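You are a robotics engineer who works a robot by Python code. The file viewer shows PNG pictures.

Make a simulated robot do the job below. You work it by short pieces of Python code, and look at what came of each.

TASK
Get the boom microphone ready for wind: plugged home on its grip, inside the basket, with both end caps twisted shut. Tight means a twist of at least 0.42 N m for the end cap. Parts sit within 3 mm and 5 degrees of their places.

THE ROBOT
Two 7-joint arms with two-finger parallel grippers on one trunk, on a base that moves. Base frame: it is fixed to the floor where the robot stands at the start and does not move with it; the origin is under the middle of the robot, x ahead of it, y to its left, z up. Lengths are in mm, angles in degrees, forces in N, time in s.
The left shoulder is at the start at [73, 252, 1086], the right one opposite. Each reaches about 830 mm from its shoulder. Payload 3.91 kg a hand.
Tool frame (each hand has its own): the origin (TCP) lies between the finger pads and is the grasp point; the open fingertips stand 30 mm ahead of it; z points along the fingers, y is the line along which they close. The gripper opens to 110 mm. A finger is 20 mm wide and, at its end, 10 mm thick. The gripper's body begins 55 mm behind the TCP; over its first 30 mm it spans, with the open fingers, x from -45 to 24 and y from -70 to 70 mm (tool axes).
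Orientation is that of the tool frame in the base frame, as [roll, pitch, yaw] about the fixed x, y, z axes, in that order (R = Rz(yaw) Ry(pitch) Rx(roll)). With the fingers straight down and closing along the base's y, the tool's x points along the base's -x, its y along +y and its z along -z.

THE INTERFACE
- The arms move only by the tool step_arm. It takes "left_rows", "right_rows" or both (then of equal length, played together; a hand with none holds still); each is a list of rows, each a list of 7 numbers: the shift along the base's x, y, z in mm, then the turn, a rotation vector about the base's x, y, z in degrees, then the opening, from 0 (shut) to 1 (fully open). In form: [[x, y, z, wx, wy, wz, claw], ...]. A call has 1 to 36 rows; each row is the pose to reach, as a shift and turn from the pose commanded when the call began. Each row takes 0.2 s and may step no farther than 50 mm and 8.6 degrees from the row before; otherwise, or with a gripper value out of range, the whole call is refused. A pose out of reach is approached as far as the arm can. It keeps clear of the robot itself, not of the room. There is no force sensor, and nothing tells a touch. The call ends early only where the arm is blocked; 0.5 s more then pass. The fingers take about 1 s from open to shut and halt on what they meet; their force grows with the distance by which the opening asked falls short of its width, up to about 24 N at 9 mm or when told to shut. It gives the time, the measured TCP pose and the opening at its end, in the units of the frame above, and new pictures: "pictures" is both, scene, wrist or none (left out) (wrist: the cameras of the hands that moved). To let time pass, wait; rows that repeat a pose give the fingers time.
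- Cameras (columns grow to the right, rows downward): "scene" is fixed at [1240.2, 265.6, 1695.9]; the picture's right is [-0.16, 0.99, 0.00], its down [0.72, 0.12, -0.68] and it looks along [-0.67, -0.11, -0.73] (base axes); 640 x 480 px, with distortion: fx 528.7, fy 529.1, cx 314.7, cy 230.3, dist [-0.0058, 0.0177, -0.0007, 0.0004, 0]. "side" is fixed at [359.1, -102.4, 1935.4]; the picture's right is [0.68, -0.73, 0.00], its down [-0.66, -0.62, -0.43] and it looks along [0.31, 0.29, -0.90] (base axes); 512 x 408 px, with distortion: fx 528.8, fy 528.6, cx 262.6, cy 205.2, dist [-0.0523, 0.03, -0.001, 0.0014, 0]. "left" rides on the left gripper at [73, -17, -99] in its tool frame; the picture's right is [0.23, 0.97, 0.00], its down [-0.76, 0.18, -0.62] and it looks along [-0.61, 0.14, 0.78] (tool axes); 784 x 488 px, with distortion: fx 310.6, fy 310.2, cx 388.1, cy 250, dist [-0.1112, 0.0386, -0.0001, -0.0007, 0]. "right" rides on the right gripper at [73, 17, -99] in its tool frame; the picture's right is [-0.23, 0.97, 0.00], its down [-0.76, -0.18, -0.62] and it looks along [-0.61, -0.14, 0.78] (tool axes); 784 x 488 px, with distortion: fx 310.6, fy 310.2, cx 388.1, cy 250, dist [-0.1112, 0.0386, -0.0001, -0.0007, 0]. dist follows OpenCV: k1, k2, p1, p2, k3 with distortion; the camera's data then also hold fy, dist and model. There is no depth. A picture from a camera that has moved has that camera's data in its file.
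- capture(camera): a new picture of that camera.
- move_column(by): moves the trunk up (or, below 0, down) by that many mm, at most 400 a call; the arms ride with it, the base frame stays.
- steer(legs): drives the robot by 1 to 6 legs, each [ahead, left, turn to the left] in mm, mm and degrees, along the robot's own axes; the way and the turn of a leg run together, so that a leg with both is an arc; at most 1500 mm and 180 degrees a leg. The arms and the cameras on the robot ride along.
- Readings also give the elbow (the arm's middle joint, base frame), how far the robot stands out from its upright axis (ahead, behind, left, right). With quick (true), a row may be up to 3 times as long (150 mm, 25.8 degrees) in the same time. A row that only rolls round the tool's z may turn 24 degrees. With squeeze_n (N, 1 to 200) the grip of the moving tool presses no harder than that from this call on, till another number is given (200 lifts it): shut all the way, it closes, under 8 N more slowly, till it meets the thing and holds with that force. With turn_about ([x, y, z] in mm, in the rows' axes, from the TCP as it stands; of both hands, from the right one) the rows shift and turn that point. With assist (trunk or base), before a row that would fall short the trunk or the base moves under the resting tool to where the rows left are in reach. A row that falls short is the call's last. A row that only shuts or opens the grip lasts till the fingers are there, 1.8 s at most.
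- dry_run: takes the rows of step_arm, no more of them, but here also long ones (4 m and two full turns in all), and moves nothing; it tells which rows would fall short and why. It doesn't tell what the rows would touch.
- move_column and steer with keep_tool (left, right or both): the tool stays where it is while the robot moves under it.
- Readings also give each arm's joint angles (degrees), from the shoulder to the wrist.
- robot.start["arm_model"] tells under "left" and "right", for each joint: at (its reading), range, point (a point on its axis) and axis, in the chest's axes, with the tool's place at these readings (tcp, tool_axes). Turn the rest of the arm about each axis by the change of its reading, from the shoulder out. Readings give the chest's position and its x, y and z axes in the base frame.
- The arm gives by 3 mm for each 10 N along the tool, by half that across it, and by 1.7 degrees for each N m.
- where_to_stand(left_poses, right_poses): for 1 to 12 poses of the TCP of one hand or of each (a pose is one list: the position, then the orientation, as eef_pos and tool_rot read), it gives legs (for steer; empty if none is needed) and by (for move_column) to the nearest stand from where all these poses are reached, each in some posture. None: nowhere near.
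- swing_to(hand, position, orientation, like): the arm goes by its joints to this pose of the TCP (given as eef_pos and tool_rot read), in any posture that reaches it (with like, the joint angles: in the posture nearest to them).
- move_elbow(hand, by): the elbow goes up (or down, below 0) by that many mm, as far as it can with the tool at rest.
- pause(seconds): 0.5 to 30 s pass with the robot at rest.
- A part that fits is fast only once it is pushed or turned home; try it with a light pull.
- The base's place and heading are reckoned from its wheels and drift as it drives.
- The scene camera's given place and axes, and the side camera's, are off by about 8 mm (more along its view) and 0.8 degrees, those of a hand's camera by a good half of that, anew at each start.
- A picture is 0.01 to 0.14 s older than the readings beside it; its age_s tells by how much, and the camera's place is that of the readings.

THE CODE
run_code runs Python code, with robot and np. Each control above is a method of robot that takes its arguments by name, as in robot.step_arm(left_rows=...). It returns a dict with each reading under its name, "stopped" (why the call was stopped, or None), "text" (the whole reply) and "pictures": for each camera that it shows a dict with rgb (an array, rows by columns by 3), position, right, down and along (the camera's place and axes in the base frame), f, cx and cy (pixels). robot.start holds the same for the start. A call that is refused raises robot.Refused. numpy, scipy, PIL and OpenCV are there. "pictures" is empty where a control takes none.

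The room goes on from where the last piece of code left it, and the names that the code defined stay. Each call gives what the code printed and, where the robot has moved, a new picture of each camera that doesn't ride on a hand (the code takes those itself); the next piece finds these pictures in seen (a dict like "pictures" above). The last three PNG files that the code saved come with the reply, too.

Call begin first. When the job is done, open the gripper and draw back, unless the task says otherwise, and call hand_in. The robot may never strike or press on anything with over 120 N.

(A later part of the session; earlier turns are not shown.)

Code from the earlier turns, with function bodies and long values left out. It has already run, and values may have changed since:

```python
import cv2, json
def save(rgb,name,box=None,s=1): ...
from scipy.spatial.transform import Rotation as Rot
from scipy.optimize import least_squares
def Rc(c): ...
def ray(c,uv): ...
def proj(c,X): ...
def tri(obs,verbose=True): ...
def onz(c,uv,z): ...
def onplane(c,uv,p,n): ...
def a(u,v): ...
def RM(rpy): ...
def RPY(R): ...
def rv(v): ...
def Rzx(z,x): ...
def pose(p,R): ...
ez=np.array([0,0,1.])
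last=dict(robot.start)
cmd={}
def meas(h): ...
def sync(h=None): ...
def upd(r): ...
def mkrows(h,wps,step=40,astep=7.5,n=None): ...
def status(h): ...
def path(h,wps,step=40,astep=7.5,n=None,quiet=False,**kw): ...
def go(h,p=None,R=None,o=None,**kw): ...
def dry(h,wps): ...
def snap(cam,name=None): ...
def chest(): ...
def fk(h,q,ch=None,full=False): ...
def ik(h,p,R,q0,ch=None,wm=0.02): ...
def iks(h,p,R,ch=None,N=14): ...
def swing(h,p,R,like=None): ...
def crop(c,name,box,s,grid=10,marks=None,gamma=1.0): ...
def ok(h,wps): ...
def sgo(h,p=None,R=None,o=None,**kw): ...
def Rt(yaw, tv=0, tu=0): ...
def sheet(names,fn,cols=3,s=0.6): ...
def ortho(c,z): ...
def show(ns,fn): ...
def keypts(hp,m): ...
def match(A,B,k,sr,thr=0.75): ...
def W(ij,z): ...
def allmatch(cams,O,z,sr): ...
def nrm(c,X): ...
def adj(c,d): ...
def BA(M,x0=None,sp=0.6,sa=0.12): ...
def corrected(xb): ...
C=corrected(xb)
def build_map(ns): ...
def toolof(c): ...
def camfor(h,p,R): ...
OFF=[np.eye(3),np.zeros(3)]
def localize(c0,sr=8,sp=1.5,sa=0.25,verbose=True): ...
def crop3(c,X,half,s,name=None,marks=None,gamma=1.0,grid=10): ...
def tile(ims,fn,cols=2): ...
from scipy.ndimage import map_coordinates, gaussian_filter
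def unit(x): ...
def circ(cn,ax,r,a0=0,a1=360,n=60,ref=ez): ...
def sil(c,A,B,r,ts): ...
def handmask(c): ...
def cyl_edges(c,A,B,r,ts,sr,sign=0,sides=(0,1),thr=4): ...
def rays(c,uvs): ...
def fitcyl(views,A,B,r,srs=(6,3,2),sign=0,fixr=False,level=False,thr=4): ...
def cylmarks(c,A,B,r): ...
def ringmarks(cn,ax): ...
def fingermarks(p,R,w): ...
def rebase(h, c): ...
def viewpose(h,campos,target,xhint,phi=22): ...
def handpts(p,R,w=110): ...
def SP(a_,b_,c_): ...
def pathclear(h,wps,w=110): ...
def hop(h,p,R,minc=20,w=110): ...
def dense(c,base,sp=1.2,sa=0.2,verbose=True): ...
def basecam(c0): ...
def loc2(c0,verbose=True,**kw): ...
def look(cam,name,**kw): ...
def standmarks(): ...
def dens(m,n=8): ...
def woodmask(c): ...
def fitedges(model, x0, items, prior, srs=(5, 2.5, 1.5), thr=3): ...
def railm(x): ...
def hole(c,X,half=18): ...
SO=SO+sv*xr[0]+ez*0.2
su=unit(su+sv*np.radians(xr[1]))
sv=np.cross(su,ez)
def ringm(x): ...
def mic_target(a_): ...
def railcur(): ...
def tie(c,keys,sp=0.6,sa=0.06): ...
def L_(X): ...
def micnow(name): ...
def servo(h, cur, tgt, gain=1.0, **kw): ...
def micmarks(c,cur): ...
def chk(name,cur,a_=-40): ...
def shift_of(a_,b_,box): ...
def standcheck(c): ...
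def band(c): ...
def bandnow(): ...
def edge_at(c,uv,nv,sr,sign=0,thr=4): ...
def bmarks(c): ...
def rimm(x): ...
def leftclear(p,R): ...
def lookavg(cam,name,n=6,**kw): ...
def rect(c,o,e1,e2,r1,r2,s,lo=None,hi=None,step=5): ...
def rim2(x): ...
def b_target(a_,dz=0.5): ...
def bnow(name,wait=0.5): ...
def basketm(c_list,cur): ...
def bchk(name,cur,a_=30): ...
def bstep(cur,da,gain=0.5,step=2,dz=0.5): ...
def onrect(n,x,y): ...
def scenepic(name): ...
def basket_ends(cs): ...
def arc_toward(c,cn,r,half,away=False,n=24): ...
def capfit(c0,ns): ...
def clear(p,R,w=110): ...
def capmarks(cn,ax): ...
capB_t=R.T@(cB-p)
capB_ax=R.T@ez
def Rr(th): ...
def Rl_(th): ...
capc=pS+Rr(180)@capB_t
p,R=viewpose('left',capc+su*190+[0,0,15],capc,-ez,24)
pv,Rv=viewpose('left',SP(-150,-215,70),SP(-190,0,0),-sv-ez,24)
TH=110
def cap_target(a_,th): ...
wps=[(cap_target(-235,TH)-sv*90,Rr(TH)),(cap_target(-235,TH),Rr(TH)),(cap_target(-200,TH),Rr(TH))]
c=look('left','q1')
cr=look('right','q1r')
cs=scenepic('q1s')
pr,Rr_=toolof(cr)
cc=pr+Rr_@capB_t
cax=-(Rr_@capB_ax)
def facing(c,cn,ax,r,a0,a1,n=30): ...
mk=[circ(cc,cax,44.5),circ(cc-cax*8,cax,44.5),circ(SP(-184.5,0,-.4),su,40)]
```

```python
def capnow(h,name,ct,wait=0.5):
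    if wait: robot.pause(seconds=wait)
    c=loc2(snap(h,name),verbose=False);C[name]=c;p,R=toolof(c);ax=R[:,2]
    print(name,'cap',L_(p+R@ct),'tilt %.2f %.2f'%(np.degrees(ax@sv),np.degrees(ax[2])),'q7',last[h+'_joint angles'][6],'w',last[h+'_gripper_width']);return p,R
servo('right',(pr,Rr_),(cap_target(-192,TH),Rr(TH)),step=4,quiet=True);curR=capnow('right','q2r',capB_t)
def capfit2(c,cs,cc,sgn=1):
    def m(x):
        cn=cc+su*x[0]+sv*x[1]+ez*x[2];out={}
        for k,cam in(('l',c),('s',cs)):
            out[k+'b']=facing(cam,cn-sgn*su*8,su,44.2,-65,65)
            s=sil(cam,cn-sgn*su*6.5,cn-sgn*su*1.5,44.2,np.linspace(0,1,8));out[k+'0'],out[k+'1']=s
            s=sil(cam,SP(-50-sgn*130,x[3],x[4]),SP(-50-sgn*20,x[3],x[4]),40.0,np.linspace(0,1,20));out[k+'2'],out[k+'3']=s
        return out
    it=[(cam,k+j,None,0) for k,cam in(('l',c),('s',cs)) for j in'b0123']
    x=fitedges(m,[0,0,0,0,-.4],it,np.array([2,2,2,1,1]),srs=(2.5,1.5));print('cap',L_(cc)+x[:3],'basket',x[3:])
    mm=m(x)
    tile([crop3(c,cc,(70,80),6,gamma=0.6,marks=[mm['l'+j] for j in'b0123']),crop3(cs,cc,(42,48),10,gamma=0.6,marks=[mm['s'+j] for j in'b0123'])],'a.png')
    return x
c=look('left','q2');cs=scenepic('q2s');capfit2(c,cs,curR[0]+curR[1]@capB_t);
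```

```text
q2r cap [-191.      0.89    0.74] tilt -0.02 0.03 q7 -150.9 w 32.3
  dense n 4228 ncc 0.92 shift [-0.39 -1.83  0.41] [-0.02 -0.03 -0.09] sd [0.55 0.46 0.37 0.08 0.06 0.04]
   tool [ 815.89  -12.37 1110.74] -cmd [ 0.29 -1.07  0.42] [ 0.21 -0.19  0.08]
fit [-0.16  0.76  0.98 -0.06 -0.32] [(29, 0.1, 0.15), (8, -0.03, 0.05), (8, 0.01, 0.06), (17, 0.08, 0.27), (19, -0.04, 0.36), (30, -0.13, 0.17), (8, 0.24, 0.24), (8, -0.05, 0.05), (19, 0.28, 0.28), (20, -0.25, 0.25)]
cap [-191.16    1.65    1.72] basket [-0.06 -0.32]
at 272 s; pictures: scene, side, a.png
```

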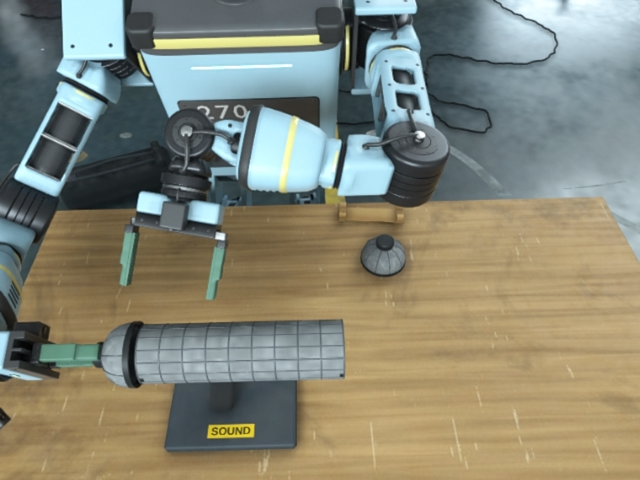

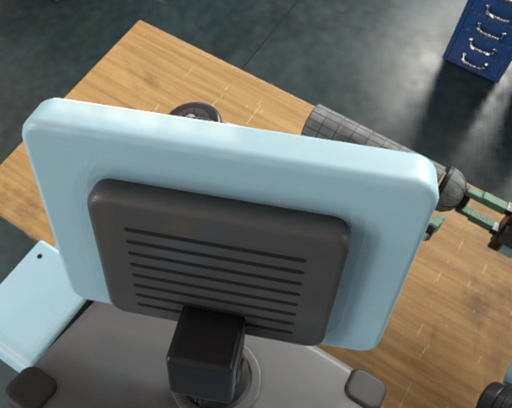

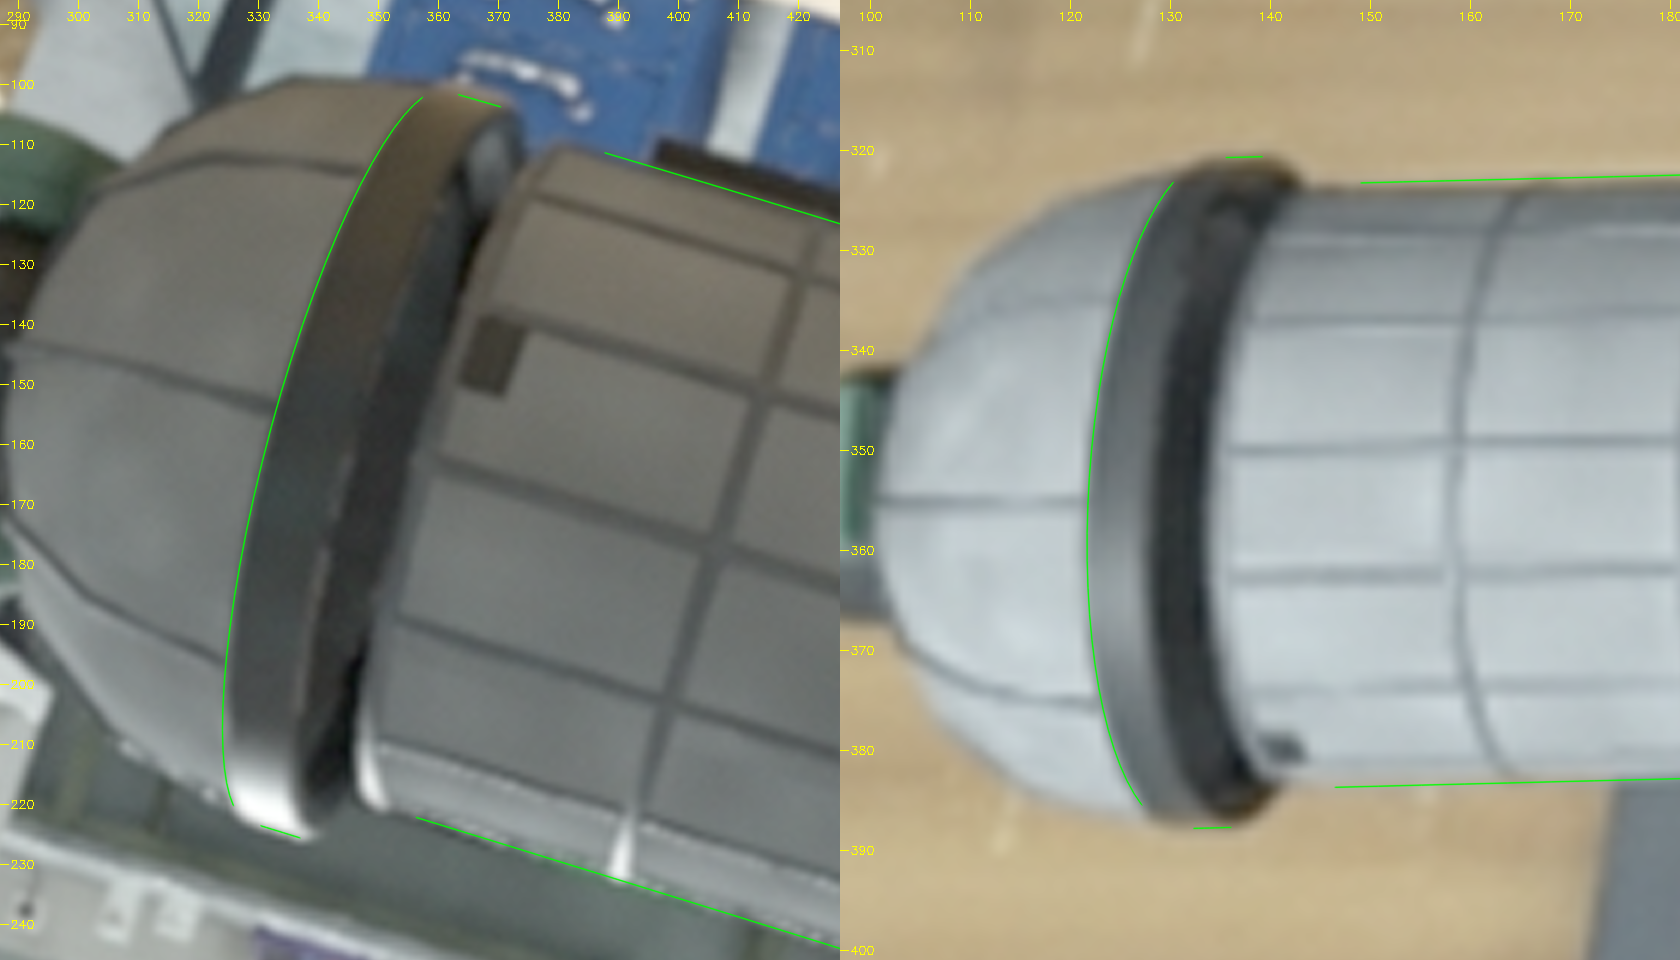

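```python
go('right',cmd['right'][0]-sv*1.3-ez*1.6,quiet=True);curR=capnow('right','q3r',capB_t)
c=look('left','q3');cs=scenepic('q3s');x=capfit2(c,cs,curR[0]+curR[1]@capB_t)
CAPOFF=(x[:3]+[-0.16,0.76,0.98])/2
rebase('left',c)
hold=SP(15,0,3.6);Rh=Rzx(-ez,su)
wps=[(SP(-60,-110,110),cmd['left'][1]),(hold+[0,0,95],Rh)];print(pathclear('left',wps))
if pathclear('left',wps).min()>15 and ok('left',wps): path('left',wps,step=30)
robot.pause(seconds=0.5);c=look('left','h0')
```

```text
q3r cap [-190.9    -0.15   -1.58] tilt -0.06 0.05 q7 -151.1 w 32.3
  dense n 4287 ncc 0.92 shift [-0.32 -1.82  0.61] [-0.03 -0.01 -0.1 ] sd [0.57 0.47 0.38 0.08 0.07 0.04]
   tool [ 815.95  -12.36 1110.8 ] -cmd [ 0.35 -1.06  0.48] [ 0.21 -0.17  0.08]
fit [-0.19  0.61  1.06 -0.08 -0.33] [(29, 0.05, 0.13), (8, -0.14, 0.14), (6, 0.8, 0.8), (18, -0.0, 0.2), (19, -0.04, 0.26), (30, -0.15, 0.17), (8, 0.23, 0.23), (8, -0.05, 0.05), (20, 0.26, 0.26), (20, -0.24, 0.24)]
cap [-191.08    0.47   -0.52] basket [-0.08 -0.33]
[ 29  79 184]
left pos [ 881.9  171.6 1154.3] err [-0.92  1.06  0.5 ] roterr [-0.18 -0.13  0.12] w 109.8 j [116.1, 9.4, -77.5, 56.2, 89.0, -105.5, -43.1]
  dense n 17809 ncc 0.96 shift [-0.99 -1.77  0.12] [ 0.15 -0.01  0.08] sd [0.12 0.24 0.19 0.03 0.02 0.02]
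   tool [ 883.8   171.97 1154.54] -cmd [0.97 1.43 0.74] [-0.06 -0.24  0.22]
at 277 s; pictures: scene, side, a.png
```

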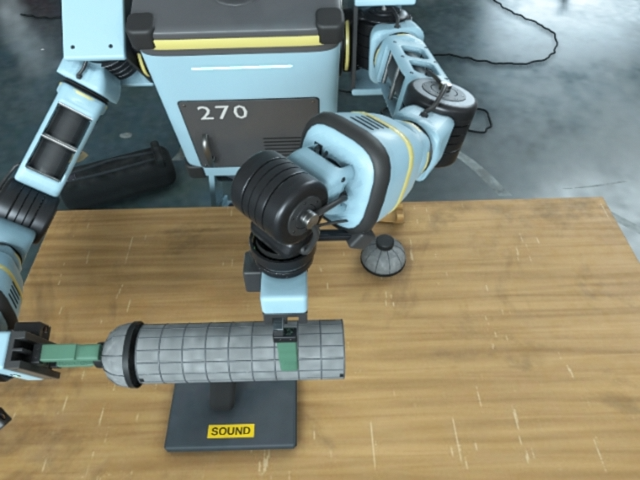

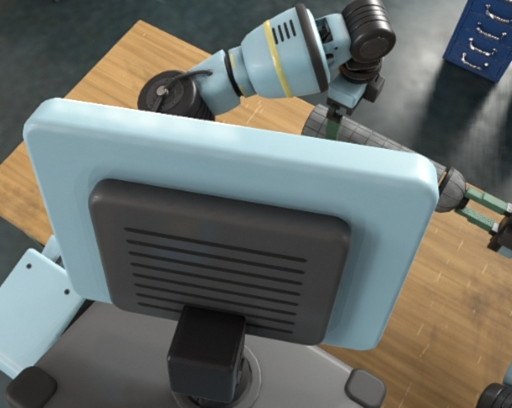

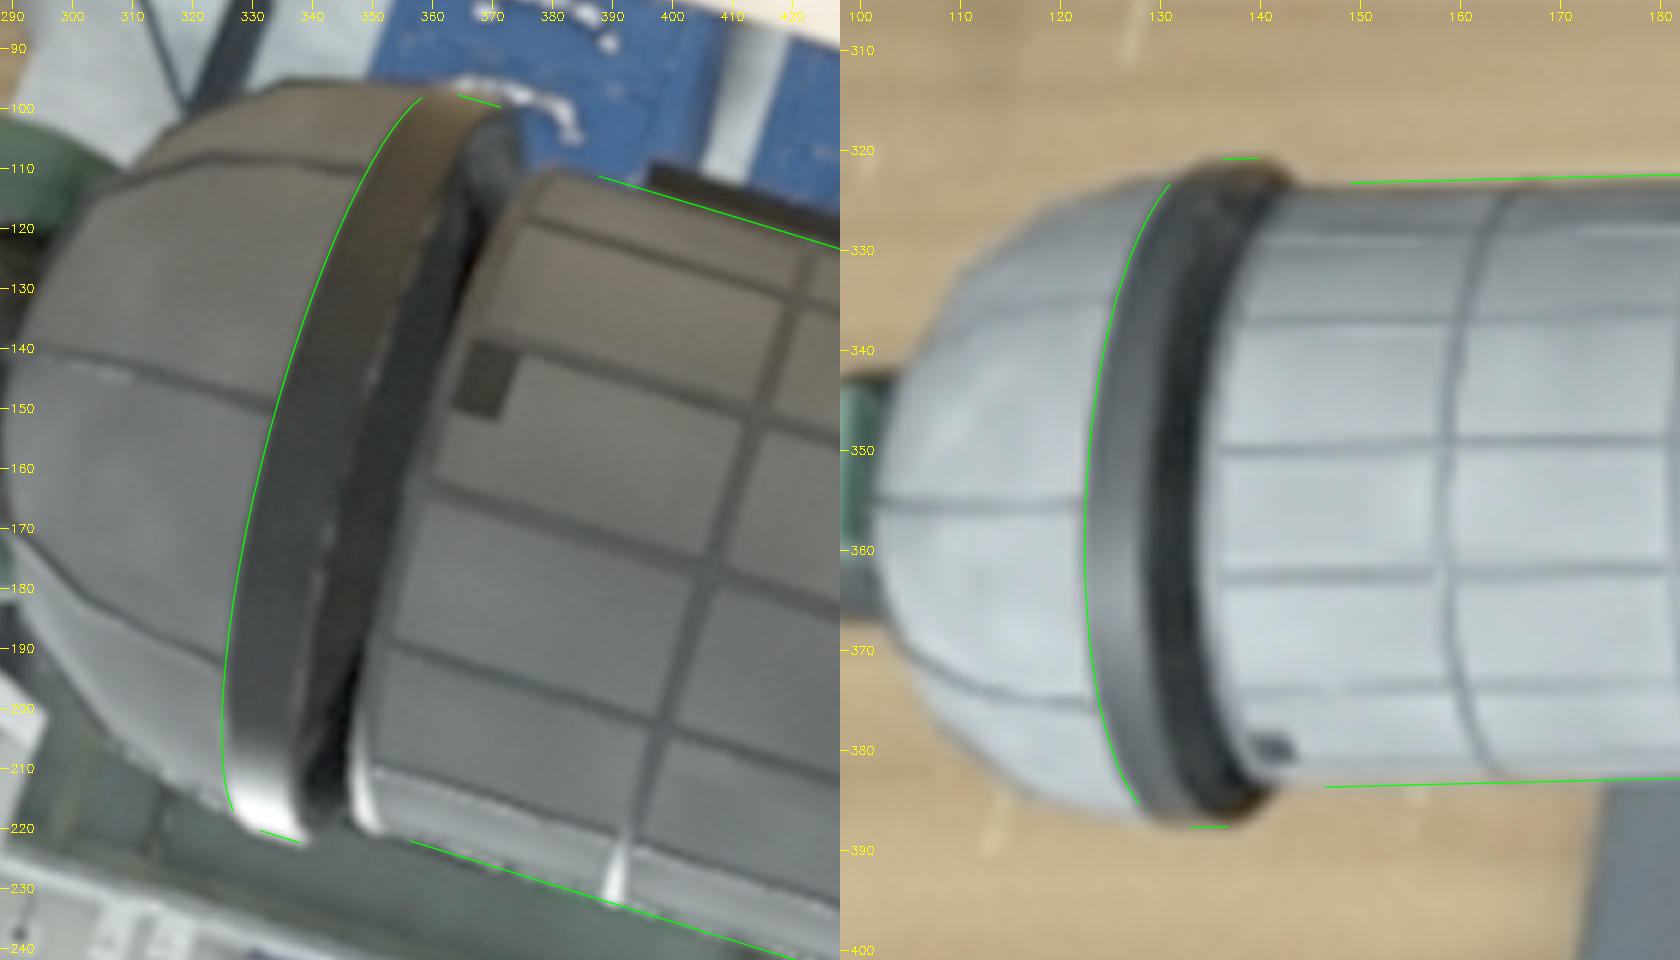

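```python
rebase('left',c)
go('left',hold,Rh,step=20,quiet=True);robot.pause(seconds=0.5);c=look('left','h1')
for k in range(3):
    e=L_(toolof(c)[0]);print(e)
    if abs(e[1])<0.6: break
    servo('left',toolof(c),(hold,Rh),0.7,quiet=True);robot.pause(seconds=0.5);c=look('left','h1')
go('left',o=0.76,n=1,quiet=True);go('left',o=0.0,n=1);robot.pause(seconds=0.5);c=look('left','h2');print(L_(toolof(c)[0]))
go('left',cmd['left'][0]-su*2.0,step=1,quiet=True);robot.pause(seconds=0.5);c=look('left','h3');print(L_(toolof(c)[0]))
curR=capnow('right','q4r',capB_t,0);print(L_(curR[0]+curR[1]@capB_t)+CAPOFF)
cs=scenepic('q4s');print(shift_of(C['q3s'],cs,(150,315,200,390)),shift_of(C['q3s'],cs,(100,315,130,390)))
```

```text
dense n 8577 ncc 0.92 shift [ 0.1  -1.91  0.4 ] [-0.04 -0.13  0.04] sd [0.2  0.45 0.4  0.06 0.04 0.04]
   tool [ 882.92  168.99 1058.37] -cmd [ 0.1  -1.54 -0.43] [ 0.01 -0.13 -0.26]
[13.46 -0.18  3.17]
left pos [ 880.2  168.3 1057. ] err [-2.62 -2.24 -1.8 ] roterr [ 0.02 -0.1  -0.28] w 78.8 j [107.3, 11.7, -80.8, 62.2, 85.0, -97.5, -40.9]
  dense n 10425 ncc 0.94 shift [ 0.17 -1.9   0.45] [-0.02 -0.1   0.06] sd [0.16 0.42 0.52 0.05 0.05 0.05]
   tool [ 882.89  169.05 1058.38] -cmd [ 0.07 -1.49 -0.42] [ 0.03 -0.12 -0.25]
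[13.53 -0.2   3.18]
  dense n 10473 ncc 0.94 shift [-0.3  -1.5  -0.19] [ 0.01 -0.1   0.1 ] sd [0.16 0.42 0.52 0.05 0.05 0.05]
   tool [ 883.07  168.78 1059.19] -cmd [-0.12  0.21  0.39] [ 0.23 -0.1  -0.26]
[13.23 -0.08  3.99]
q4r cap [-190.68   -0.12   -1.32] tilt -0.06 0.05 q7 -151.1 w 32.3
[-190.86    0.57   -0.3 ]
([-0.25, 0.07000000029802322], 0.968) ([-0.05999999865889549, -0.03999999910593033], 0.995)
at 283 s; pictures: scene, side
```

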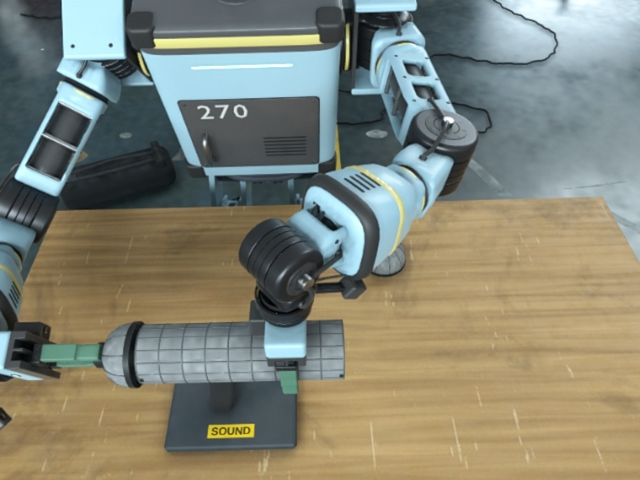

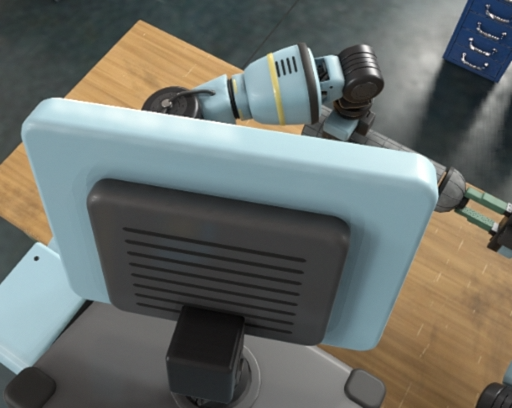

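```python
def capscene(name,a0,sgn=1,show=False):
    cs=scenepic(name)
    def m(x):
        cn=SP(x[0],0,-0.3)+perp*x[1]
        out={'b':facing(cs,cn-sgn*su*8,su,44.2,-65,65)}
        out['0'],out['1']=sil(cs,cn-sgn*su*6.5,cn-sgn*su*1.5,44.2,np.linspace(0,1,8));return out
    w=cs['position']-SO;w=unit(w-su*(w@su));perp=np.cross(su,w)
    import io,contextlib
    with contextlib.redirect_stdout(io.StringIO()):
        x=fitedges(m,[a0,0],[(cs,'b',None,0),(cs,'0',None,0),(cs,'1',None,0)],np.array([5,3]),srs=(2.5,1.5))
    sh=shift_of(C['q4s'],cs,(170,315,235,390))
    print('  scene: cap a %.2f side %.2f'%tuple(x),'basket px',np.round(sh[0],2) if sh else None);return x
a_exp=-190.9
for da,dl in[(4,-0.4),(3,0),(3,0),(3,0),(2,0),(2,0)]:
    go('right',cmd['right'][0]+su*da+sv*dl,step=1.2,quiet=True);a_exp+=da
    curR=capnow('right','q5r',capB_t);a_now=L_(curR[0]+curR[1]@capB_t)[0];capscene('q5s',a_now);print('  lag %.2f'%(a_exp-a_now))
    if a_exp-a_now>2.3: break
tile([crop(C['q5s'],None,(70,305,210,400),7,10,gamma=0.7),crop(C['q5r'],None,(250,20,530,210),3.5,20,gamma=0.7)],'a.png',1)
```

```text
q5r cap [-187.17    0.51   -0.92] tilt -0.03 0.04 q7 -151.0 w 32.3
  scene: cap a -187.51 side 0.80 basket px [-0.03  0.01]
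  lag 0.27
q5r cap [-183.38   -0.11   -1.1 ] tilt -0.06 0.03 q7 -150.8 w 32.3
  scene: cap a -183.58 side 0.42 basket px [-0.06  0.01]
  lag -0.52
q5r cap [-180.46   -0.07   -1.24] tilt -0.15 0.04 q7 -150.7 w 32.3
  scene: cap a -181.11 side 0.42 basket px [-0.06 -0.  ]
  lag -0.44
q5r cap [-178.47   -0.1    -0.57] tilt -0.06 0.09 q7 -150.6 w 32.3
  scene: cap a -178.64 side 0.08 basket px [-0.11  0.1 ]
  lag 0.57
q5r cap [-177.92    0.37   -0.72] tilt -0.22 0.08 q7 -150.7 w 32.3
  scene: cap a -178.51 side 0.47 basket px [0.04 0.34]
  lag 2.02
q5r cap [-177.46    0.3    -0.7 ] tilt -0.16 0.08 q7 -150.6 w 32.3
  scene: cap a -177.91 side 0.41 basket px [0.46 0.32]
  lag 3.56
at 291 s; pictures: scene, side, a.png
```

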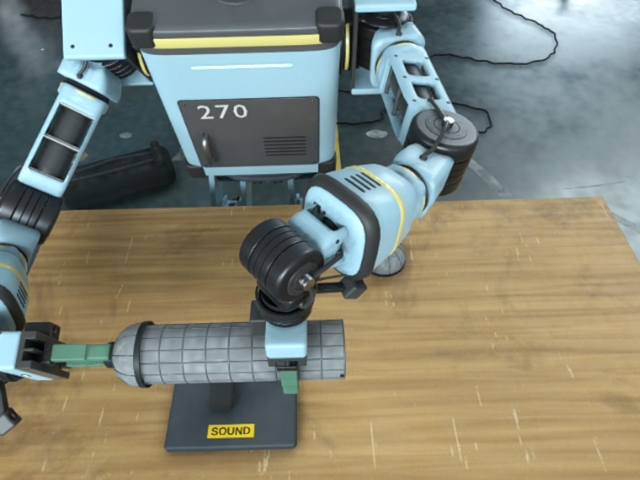

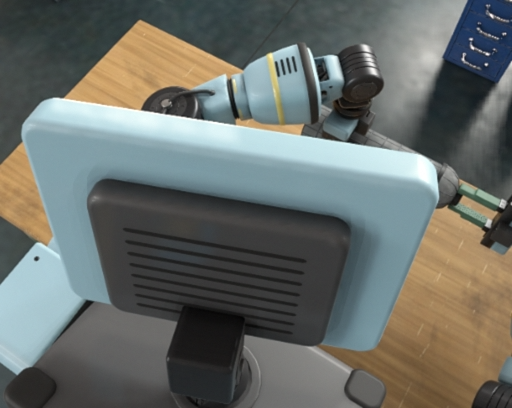

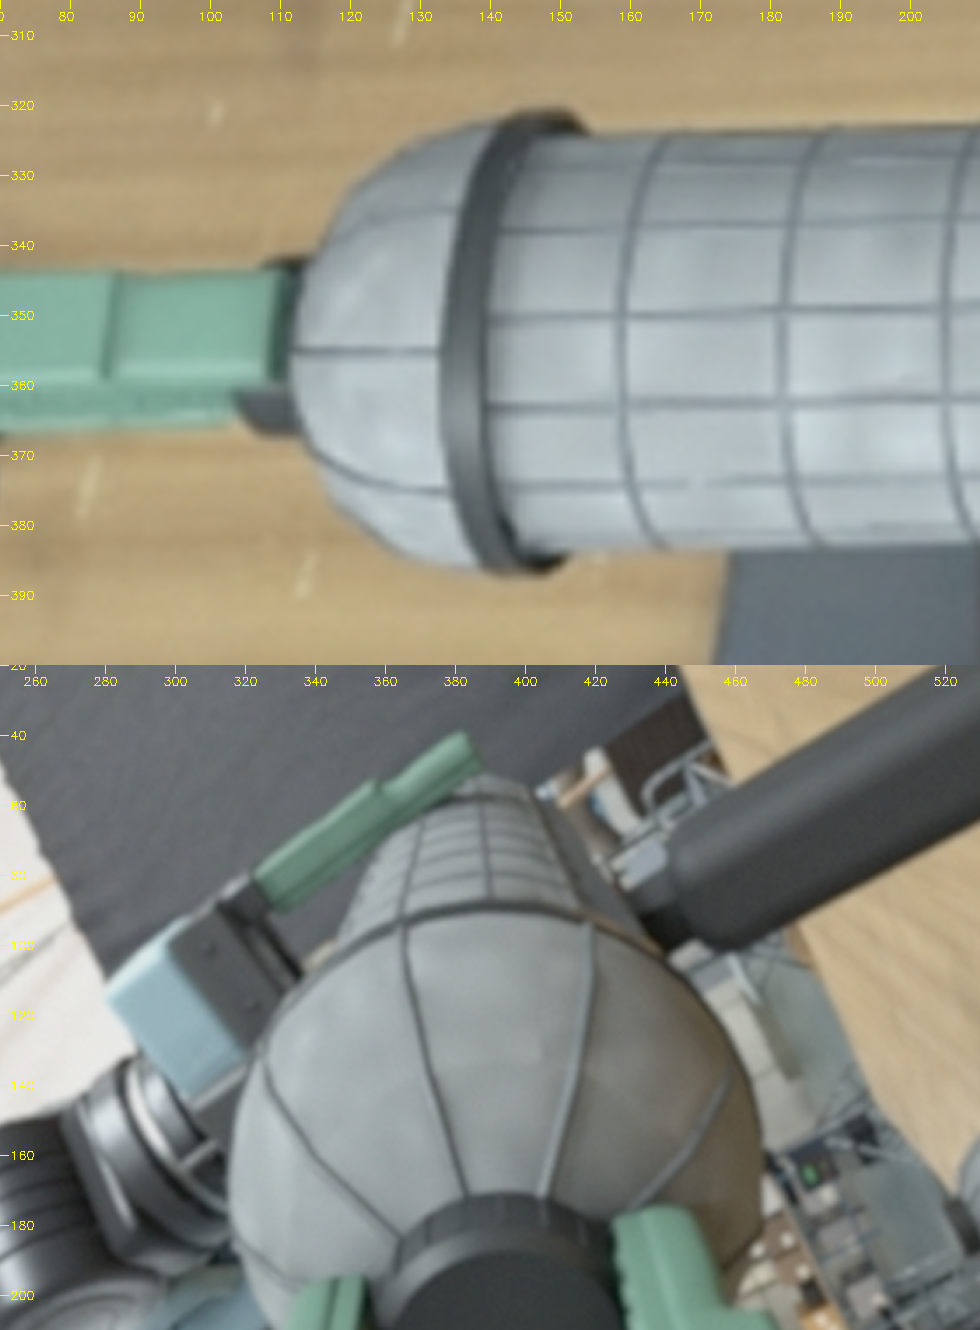

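```python
def ribprof(h,c,ct):
    cc_=camfor(h,np.zeros(3),np.eye(3));g=np.asarray(c['rgb']).astype(np.float32).mean(2);t=np.radians(np.arange(-50,50,0.25));pr=0
    for hh,rr in((22,39.5),(26,37.3),(30,34.5),(34,31)):
        X=ct+np.c_[rr*np.cos(t),rr*np.sin(t),np.full(len(t),-hh)];uv=proj(cc_,X);s=np.log(map_coordinates(g,[uv[:,1],uv[:,0]],order=1)+5)
        pr=pr+gaussian_filter(s,10)-gaussian_filter(s,2)
    return np.degrees(t),pr
def ribphase(h,c,ct):
    t,pr=ribprof(h,c,ct);ph=np.arange(-18,18,0.1)
    sc=[np.mean([np.interp(p+36*k,t,pr) for k in(-1,0,1) if abs(p+36*k)<46]) for p in ph]
    return round(float(ph[np.argmax(sc)]),1),round(float(np.max(sc)),2)
print([ribphase('right',C[n],capB_t) for n in['p3','p4','q1r','q5r']])
def rollerr(h,R): return float(Rot.from_matrix(cmd[h][1].T@R).as_rotvec(degrees=True)[2])
def twist(h,deg,ct,name,push=0,astep=4,sgn=1):
    p,R=cmd[h];go(h,p+R[:,2]*push,R@rv([0,0,deg]),astep=astep,quiet=True)
    cur=capnow(h,name,ct);print('  rib',ribphase(h,C[name],ct),'roll err vis %.2f read %.2f'%(rollerr(h,cur[1]),rollerr(h,meas(h)[1])))
    capscene(name+'s',L_(cur[0]+cur[1]@ct)[0],sgn);return cur
print(ok('right',[(cmd['right'][0],cmd['right'][1]@rv([0,0,120])),(cmd['right'][0],cmd['right'][1]@rv([0,0,240]))]))
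go('right',cmd['right'][0]-su*1.3,quiet=True)
tw=0
for k in range(4):
    curR=twist('right',15,capB_t,'t%d'%k);tw+=15
```

```text
[(-6.5, 0.53), (-6.5, 0.46), (-5.3, 0.35), (-5.2, 0.35)]
DRY: right hand would fall short: row 25, 26, 27, 28, 29, 30, 31, 32 (row 25: joint 7 at its end (1 is at the shoulder); short by 0.0 mm and 143.0 degrees; another posture of the arm reaches the last pose; with assist the robot looks for a place from which the rows
False
t0 cap [-176.57    0.44   -0.85] tilt -0.33 0.02 q7 -136.9 w 32.3
  rib (-5.0, 0.41) roll err vis -0.46 read -0.44
  scene: cap a -177.95 side 0.47 basket px [0.38 0.39]
t1 cap [-175.69    0.02    0.77] tilt -0.07 -0.01 q7 -122.0 w 32.3
  rib (-5.0, 0.47) roll err vis -0.16 read -0.24
  scene: cap a -177.78 side 0.37 basket px [0.39 0.3 ]
t2 cap [-176.57   -0.76    1.19] tilt -0.09 0.06 q7 -108.7 w 32.3
  rib (-5.3, 0.56) roll err vis -0.70 read -0.84
  scene: cap a -177.94 side 0.41 basket px [0.24 0.45]
t3 cap [-176.75    1.71    0.88] tilt 0.01 -0.08 q7 -94.1 w 32.3
  rib (-5.8, 0.72) roll err vis -0.74 read -0.74
  scene: cap a -177.88 side 0.44 basket px [0.21 0.54]
at 298 s; pictures: scene, side
```

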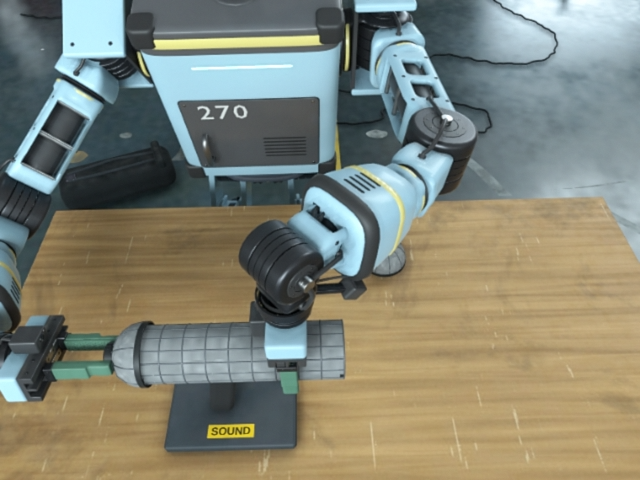

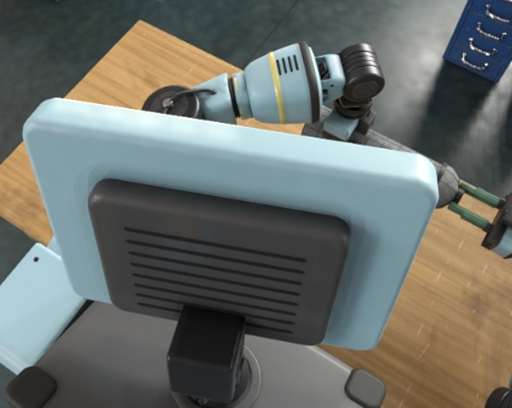

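```python
R0_=cmd['right'][1]@rv([0,0,-tw]);print('baseline',[round(float(Rot.from_matrix(R0_.T@toolof(C[n])[1]).as_rotvec(degrees=True)[2]),2) for n in['q2r','q3r','q4r','q5r']])
ph0=-5.3
for k in range(8):
    curR=twist('right',8,capB_t,'t%d'%(4+k),astep=3);tw+=8;print('  total',tw)
    if abs(ribphase('right',C['t%d'%(4+k)],capB_t)[0]-ph0)>3: break
crop(C['t%d'%(4+k)],'a.png',(250,20,530,280),3.5,20,gamma=0.7);
```

```text
baseline [-0.17, -0.14, -0.12, -0.19]
t4 cap [-175.98   -0.88    0.33] tilt 0.06 -0.24 q7 -86.3 w 32.4
  rib (-10.3, 0.73) roll err vis -0.66 read -0.73
  scene: cap a -178.05 side 0.13 basket px [0.01 0.37]
  total 68
at 299 s; pictures: scene, side, a.png
```

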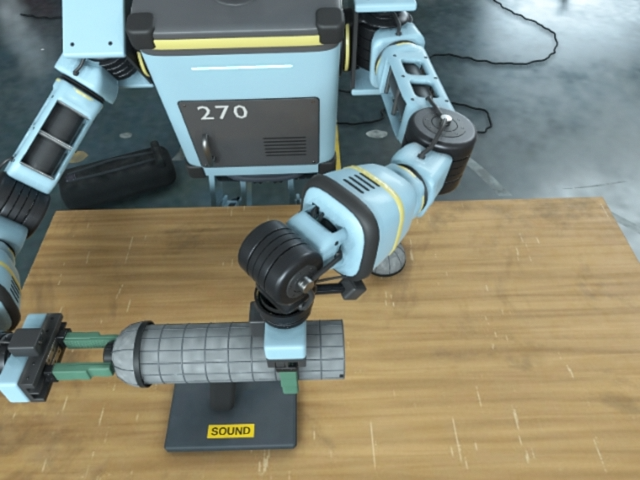

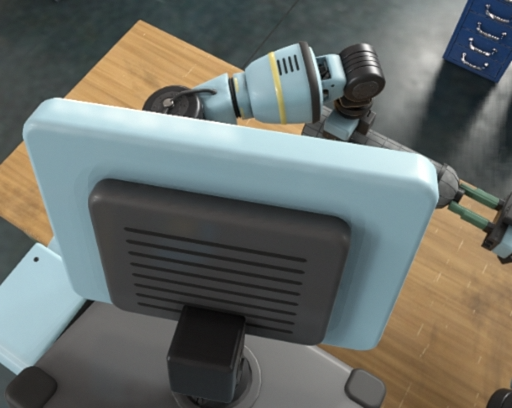

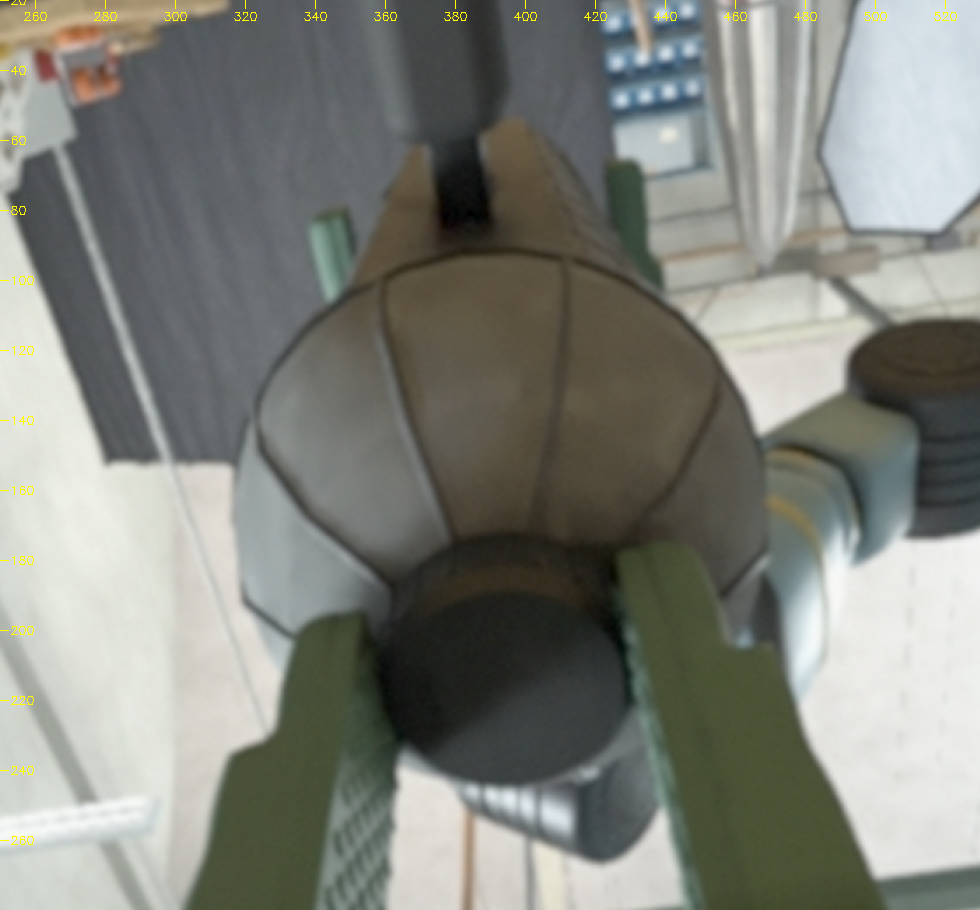

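```python
def relrot(c1,c2,h):
    # rotation of the hand between two pictures from the same place, in tool axes, from the far background
    g1,g2=[cv2.cvtColor(np.asarray(c['rgb']).astype(np.uint8),cv2.COLOR_RGB2GRAY) for c in(c1,c2)]
    m=np.zeros(g1.shape,np.uint8);m[5:255,5:-5]=1;m[40:,200:620]=0;m[150:,130:700]=0
    k=cv2.goodFeaturesToTrack(g1,300,0.01,7,mask=m)
    k2,st,_=cv2.calcOpticalFlowPyrLK(g1,g2,k,None,winSize=(15,15),maxLevel=3);g=st[:,0]>0
    cc_=camfor(h,np.zeros(3),np.eye(3));d1=rays(cc_,k[g,0]);d2=rays(cc_,k2[g,0])
    s=least_squares(lambda w:(d2@rv(w).T-d1).ravel()*310,np.zeros(3),loss='cauchy',f_scale=0.15)
    return s.x,int(g.sum()),round(float(np.median(np.abs(s.fun))),2)
c1=snap('right');r1=meas('right');j1=np.array(last['right_joint angles'])
go('right',o=0.42,n=1,quiet=True);robot.pause(seconds=0.7)
c2=snap('right');r2=meas('right');j2=np.array(last['right_joint angles'])
print(relrot(c1,c2,'right'),Rot.from_matrix(r1[1].T@r2[1]).as_rotvec(degrees=True),j2-j1,L_(r2[0])-L_(r1[0]))
capscene('u0s',-178);print(ribphase('right',c1,capB_t),ribphase('right',c2,capB_t))
```

```text
(array([-0.02,  0.01,  0.5 ]), 247, 0.1) [-0.1  -0.01  0.6 ] [ 0.1 -0.2 -0.2 -0.1  0.   0.2  0.5] [ 2.28  0.31 -1.3 ]
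  scene: cap a -178.09 side -0.10 basket px [-0.1   0.04]
(-10.3, 0.72) (-11.3, 0.69)
at 300 s; pictures: scene, side
```

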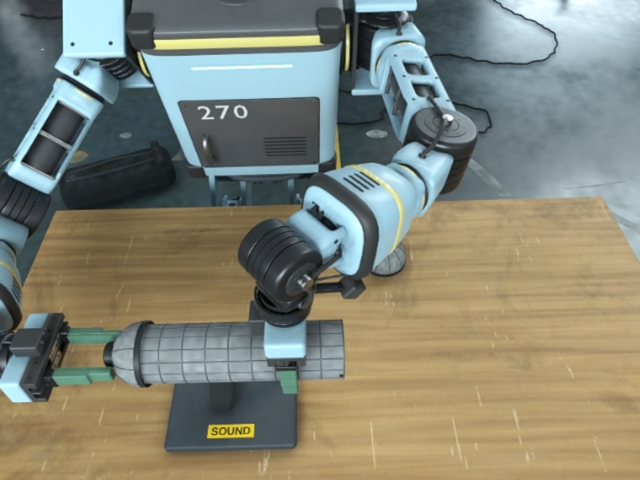

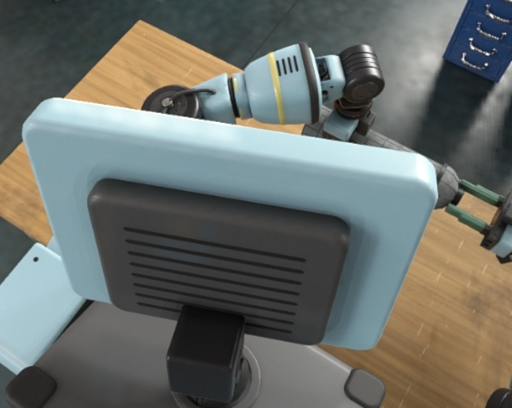

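```python
go('right',o=1.0,n=1,quiet=True)
print(L_(meas('right')[0]+OFF[1]))
a_now=-178.1-76+2.3
go('right',cmd['right'][0]+su*(-207.5-a_now)+ez*1.0,step=10,quiet=True);robot.pause(seconds=0.5)
c=loc2(snap('right','u1'),verbose=False);C['u1']=c;print(L_(toolof(c)[0]),L_(meas('right')[0]+OFF[1]))
cs=scenepic('u1s');p,R=toolof(c)
tile([crop(cs,None,(60,300,200,400),7,10,gamma=0.7,marks=fingermarks(p,R,110)),crop(c,None,(210,60,560,330),2.8,20,gamma=0.7,marks=capmarks(SP(-178.1,0,-.3),-su))[:700]],'a.png',2)
```

```text
[-249.87   -0.1    -0.1 ]
[-204.85   -0.26    1.71] [-206.28   -0.63    0.9 ]
at 304 s; pictures: scene, side, a.png
```

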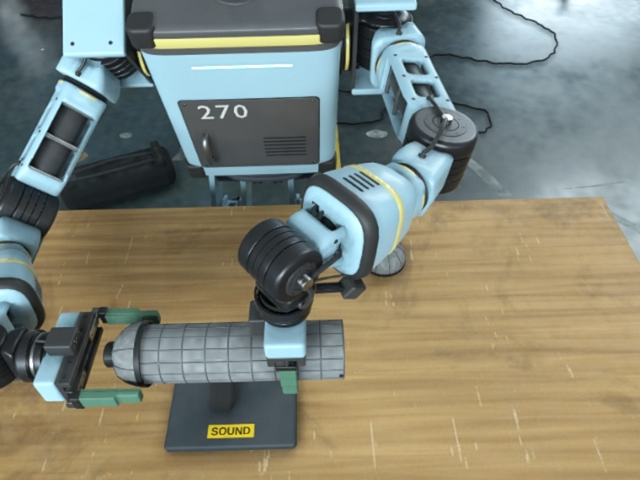

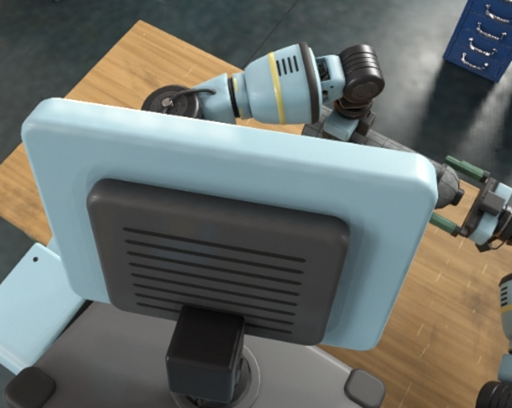

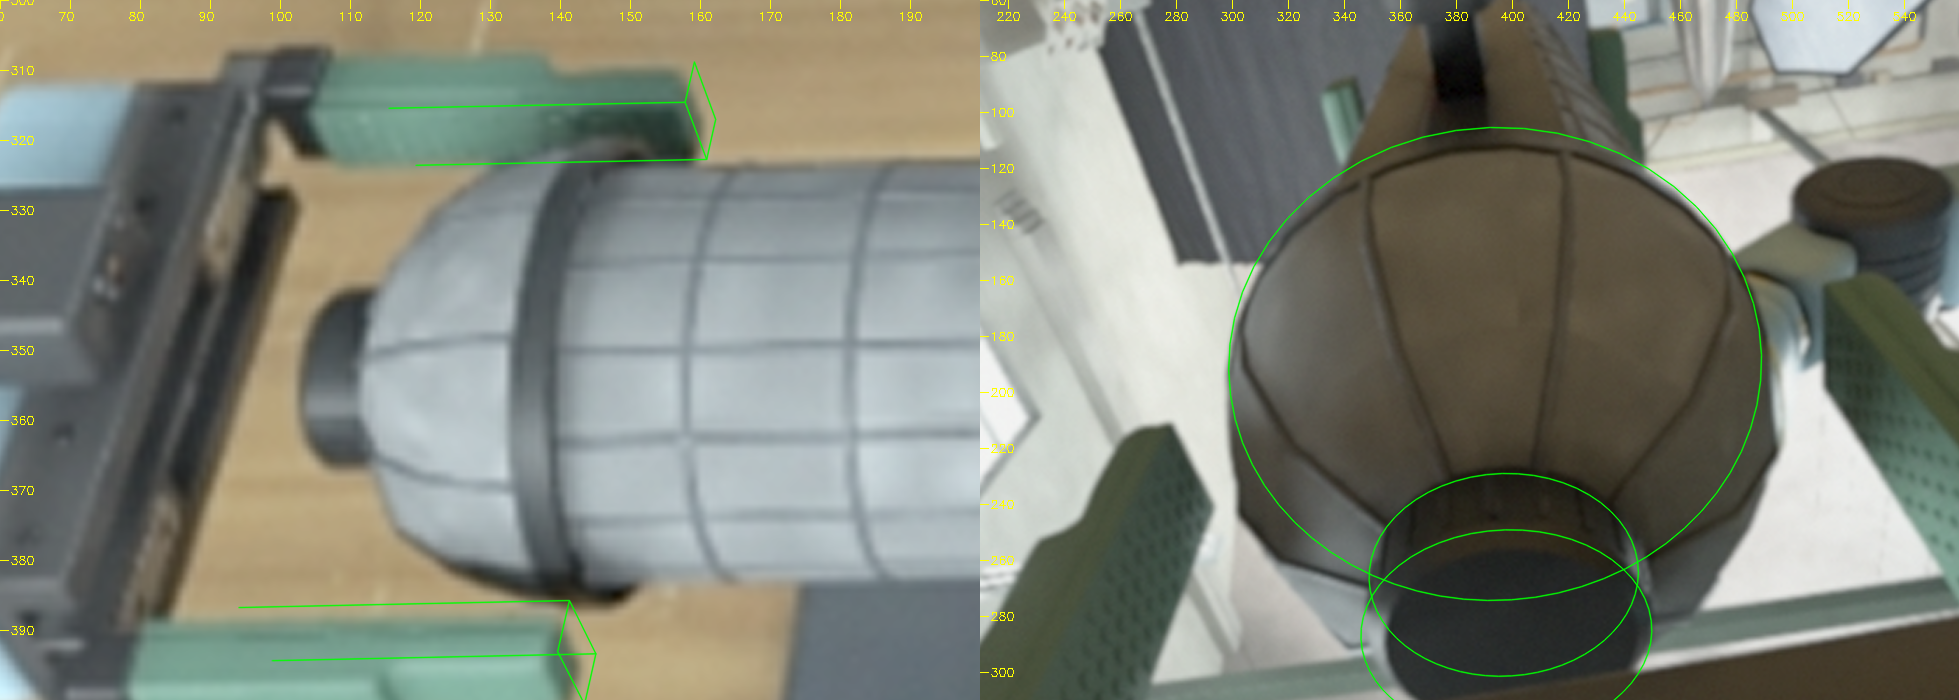

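```python
f0=snap('right')
go('right',o=0.84,n=1,quiet=True);go('right',o=0.0,n=1);robot.pause(seconds=0.5)
f1=snap('right');print('on closing',relrot(f0,f1,'right'))
rimB_t=np.array([0,0,28.5])
def rimtwist(h,steps,fprev,acc=0.0,lim=1.25,sgn=1,a0=-178):
    for d in steps:
        p,R=cmd[h];go(h,p,R@rv([0,0,d]),astep=1.5,quiet=True);robot.pause(seconds=0.5)
        f=snap(h);w,n_,res=relrot(fprev,f,h);acc+=d-w[2];fprev=f
        print('step',d,'turned %.2f'%w[2],'lag %.2f'%acc,'(res',res,') read %.2f'%rollerr(h,meas(h)[1]),'rib',ribphase(h,f,rimB_t),'w',last[h+'_gripper_width'])
        if acc>lim: break
    return fprev,acc
print(ribphase('right',f1,rimB_t),rollerr('right',meas('right')[1]))
fp,acc=rimtwist('right',[2,2,2,2],f1,-relrot(f0,f1,'right')[0][2])
capscene('u2s',-178);
```

```text
right pos [ 920.   -48.4 1055.7] err [-3.3  -0.48 -1.94] roterr [ 0.34 -0.18 -0.04] w 88.1 j [68.2, 29.2, -38.1, 64.5, 134.5, -73.2, -84.7]
on closing (array([-0.03, -0.43, -0.05]), 238, 0.15)
(-13.0, 0.75) -0.23347479841978075
step 2 turned 1.05 lag 1.00 (res 0.08 ) read -1.14 rib (-13.0, 0.72) w 88.1
step 2 turned 1.47 lag 1.53 (res 0.12 ) read -1.80 rib (-14.2, 0.74) w 87.9
  scene: cap a -178.13 side 0.87 basket px [0.09 0.64]
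at 309 s; pictures: scene, side
```

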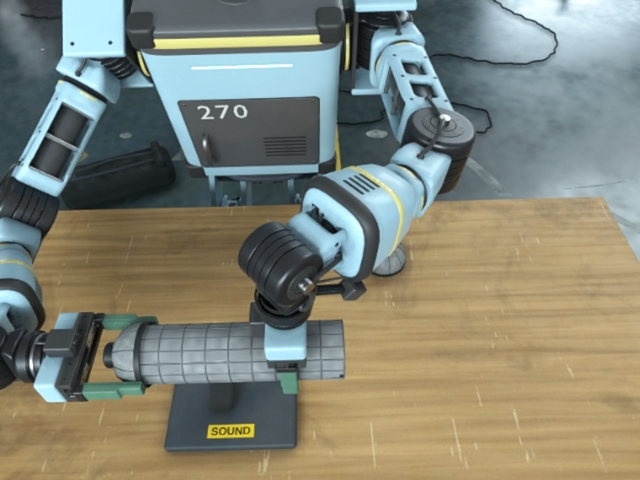

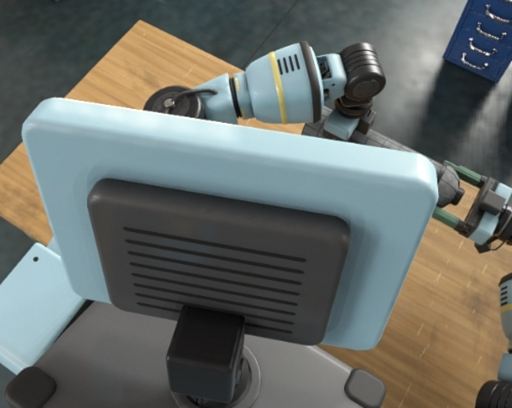

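```python
c1=snap('right');s1=scenepic('u3s')
go('right',o=1.0,n=1,quiet=True);robot.pause(seconds=0.7)
c2=snap('right');w=relrot(c1,c2,'right');print(w,'torque %.2f'%(w[0][2]/1.7))
print(ribphase('right',c1,rimB_t),ribphase('right',c2,rimB_t))
go('right',cmd['right'][0]-su*80,step=15,quiet=True)
capscene('u4s',-178)
tile([crop(C[n],None,(80,305,200,400),6,10,gamma=0.7) for n in['u0s','u4s']],'a.png',2)
```

```text
(array([-0.03, -0.02,  1.49]), 237, 0.12) torque 0.88
(-14.2, 0.74) (-16.0, 0.62)
  scene: cap a -178.18 side 0.10 basket px [-0.12  0.2 ]
at 312 s; pictures: scene, side, a.png
```

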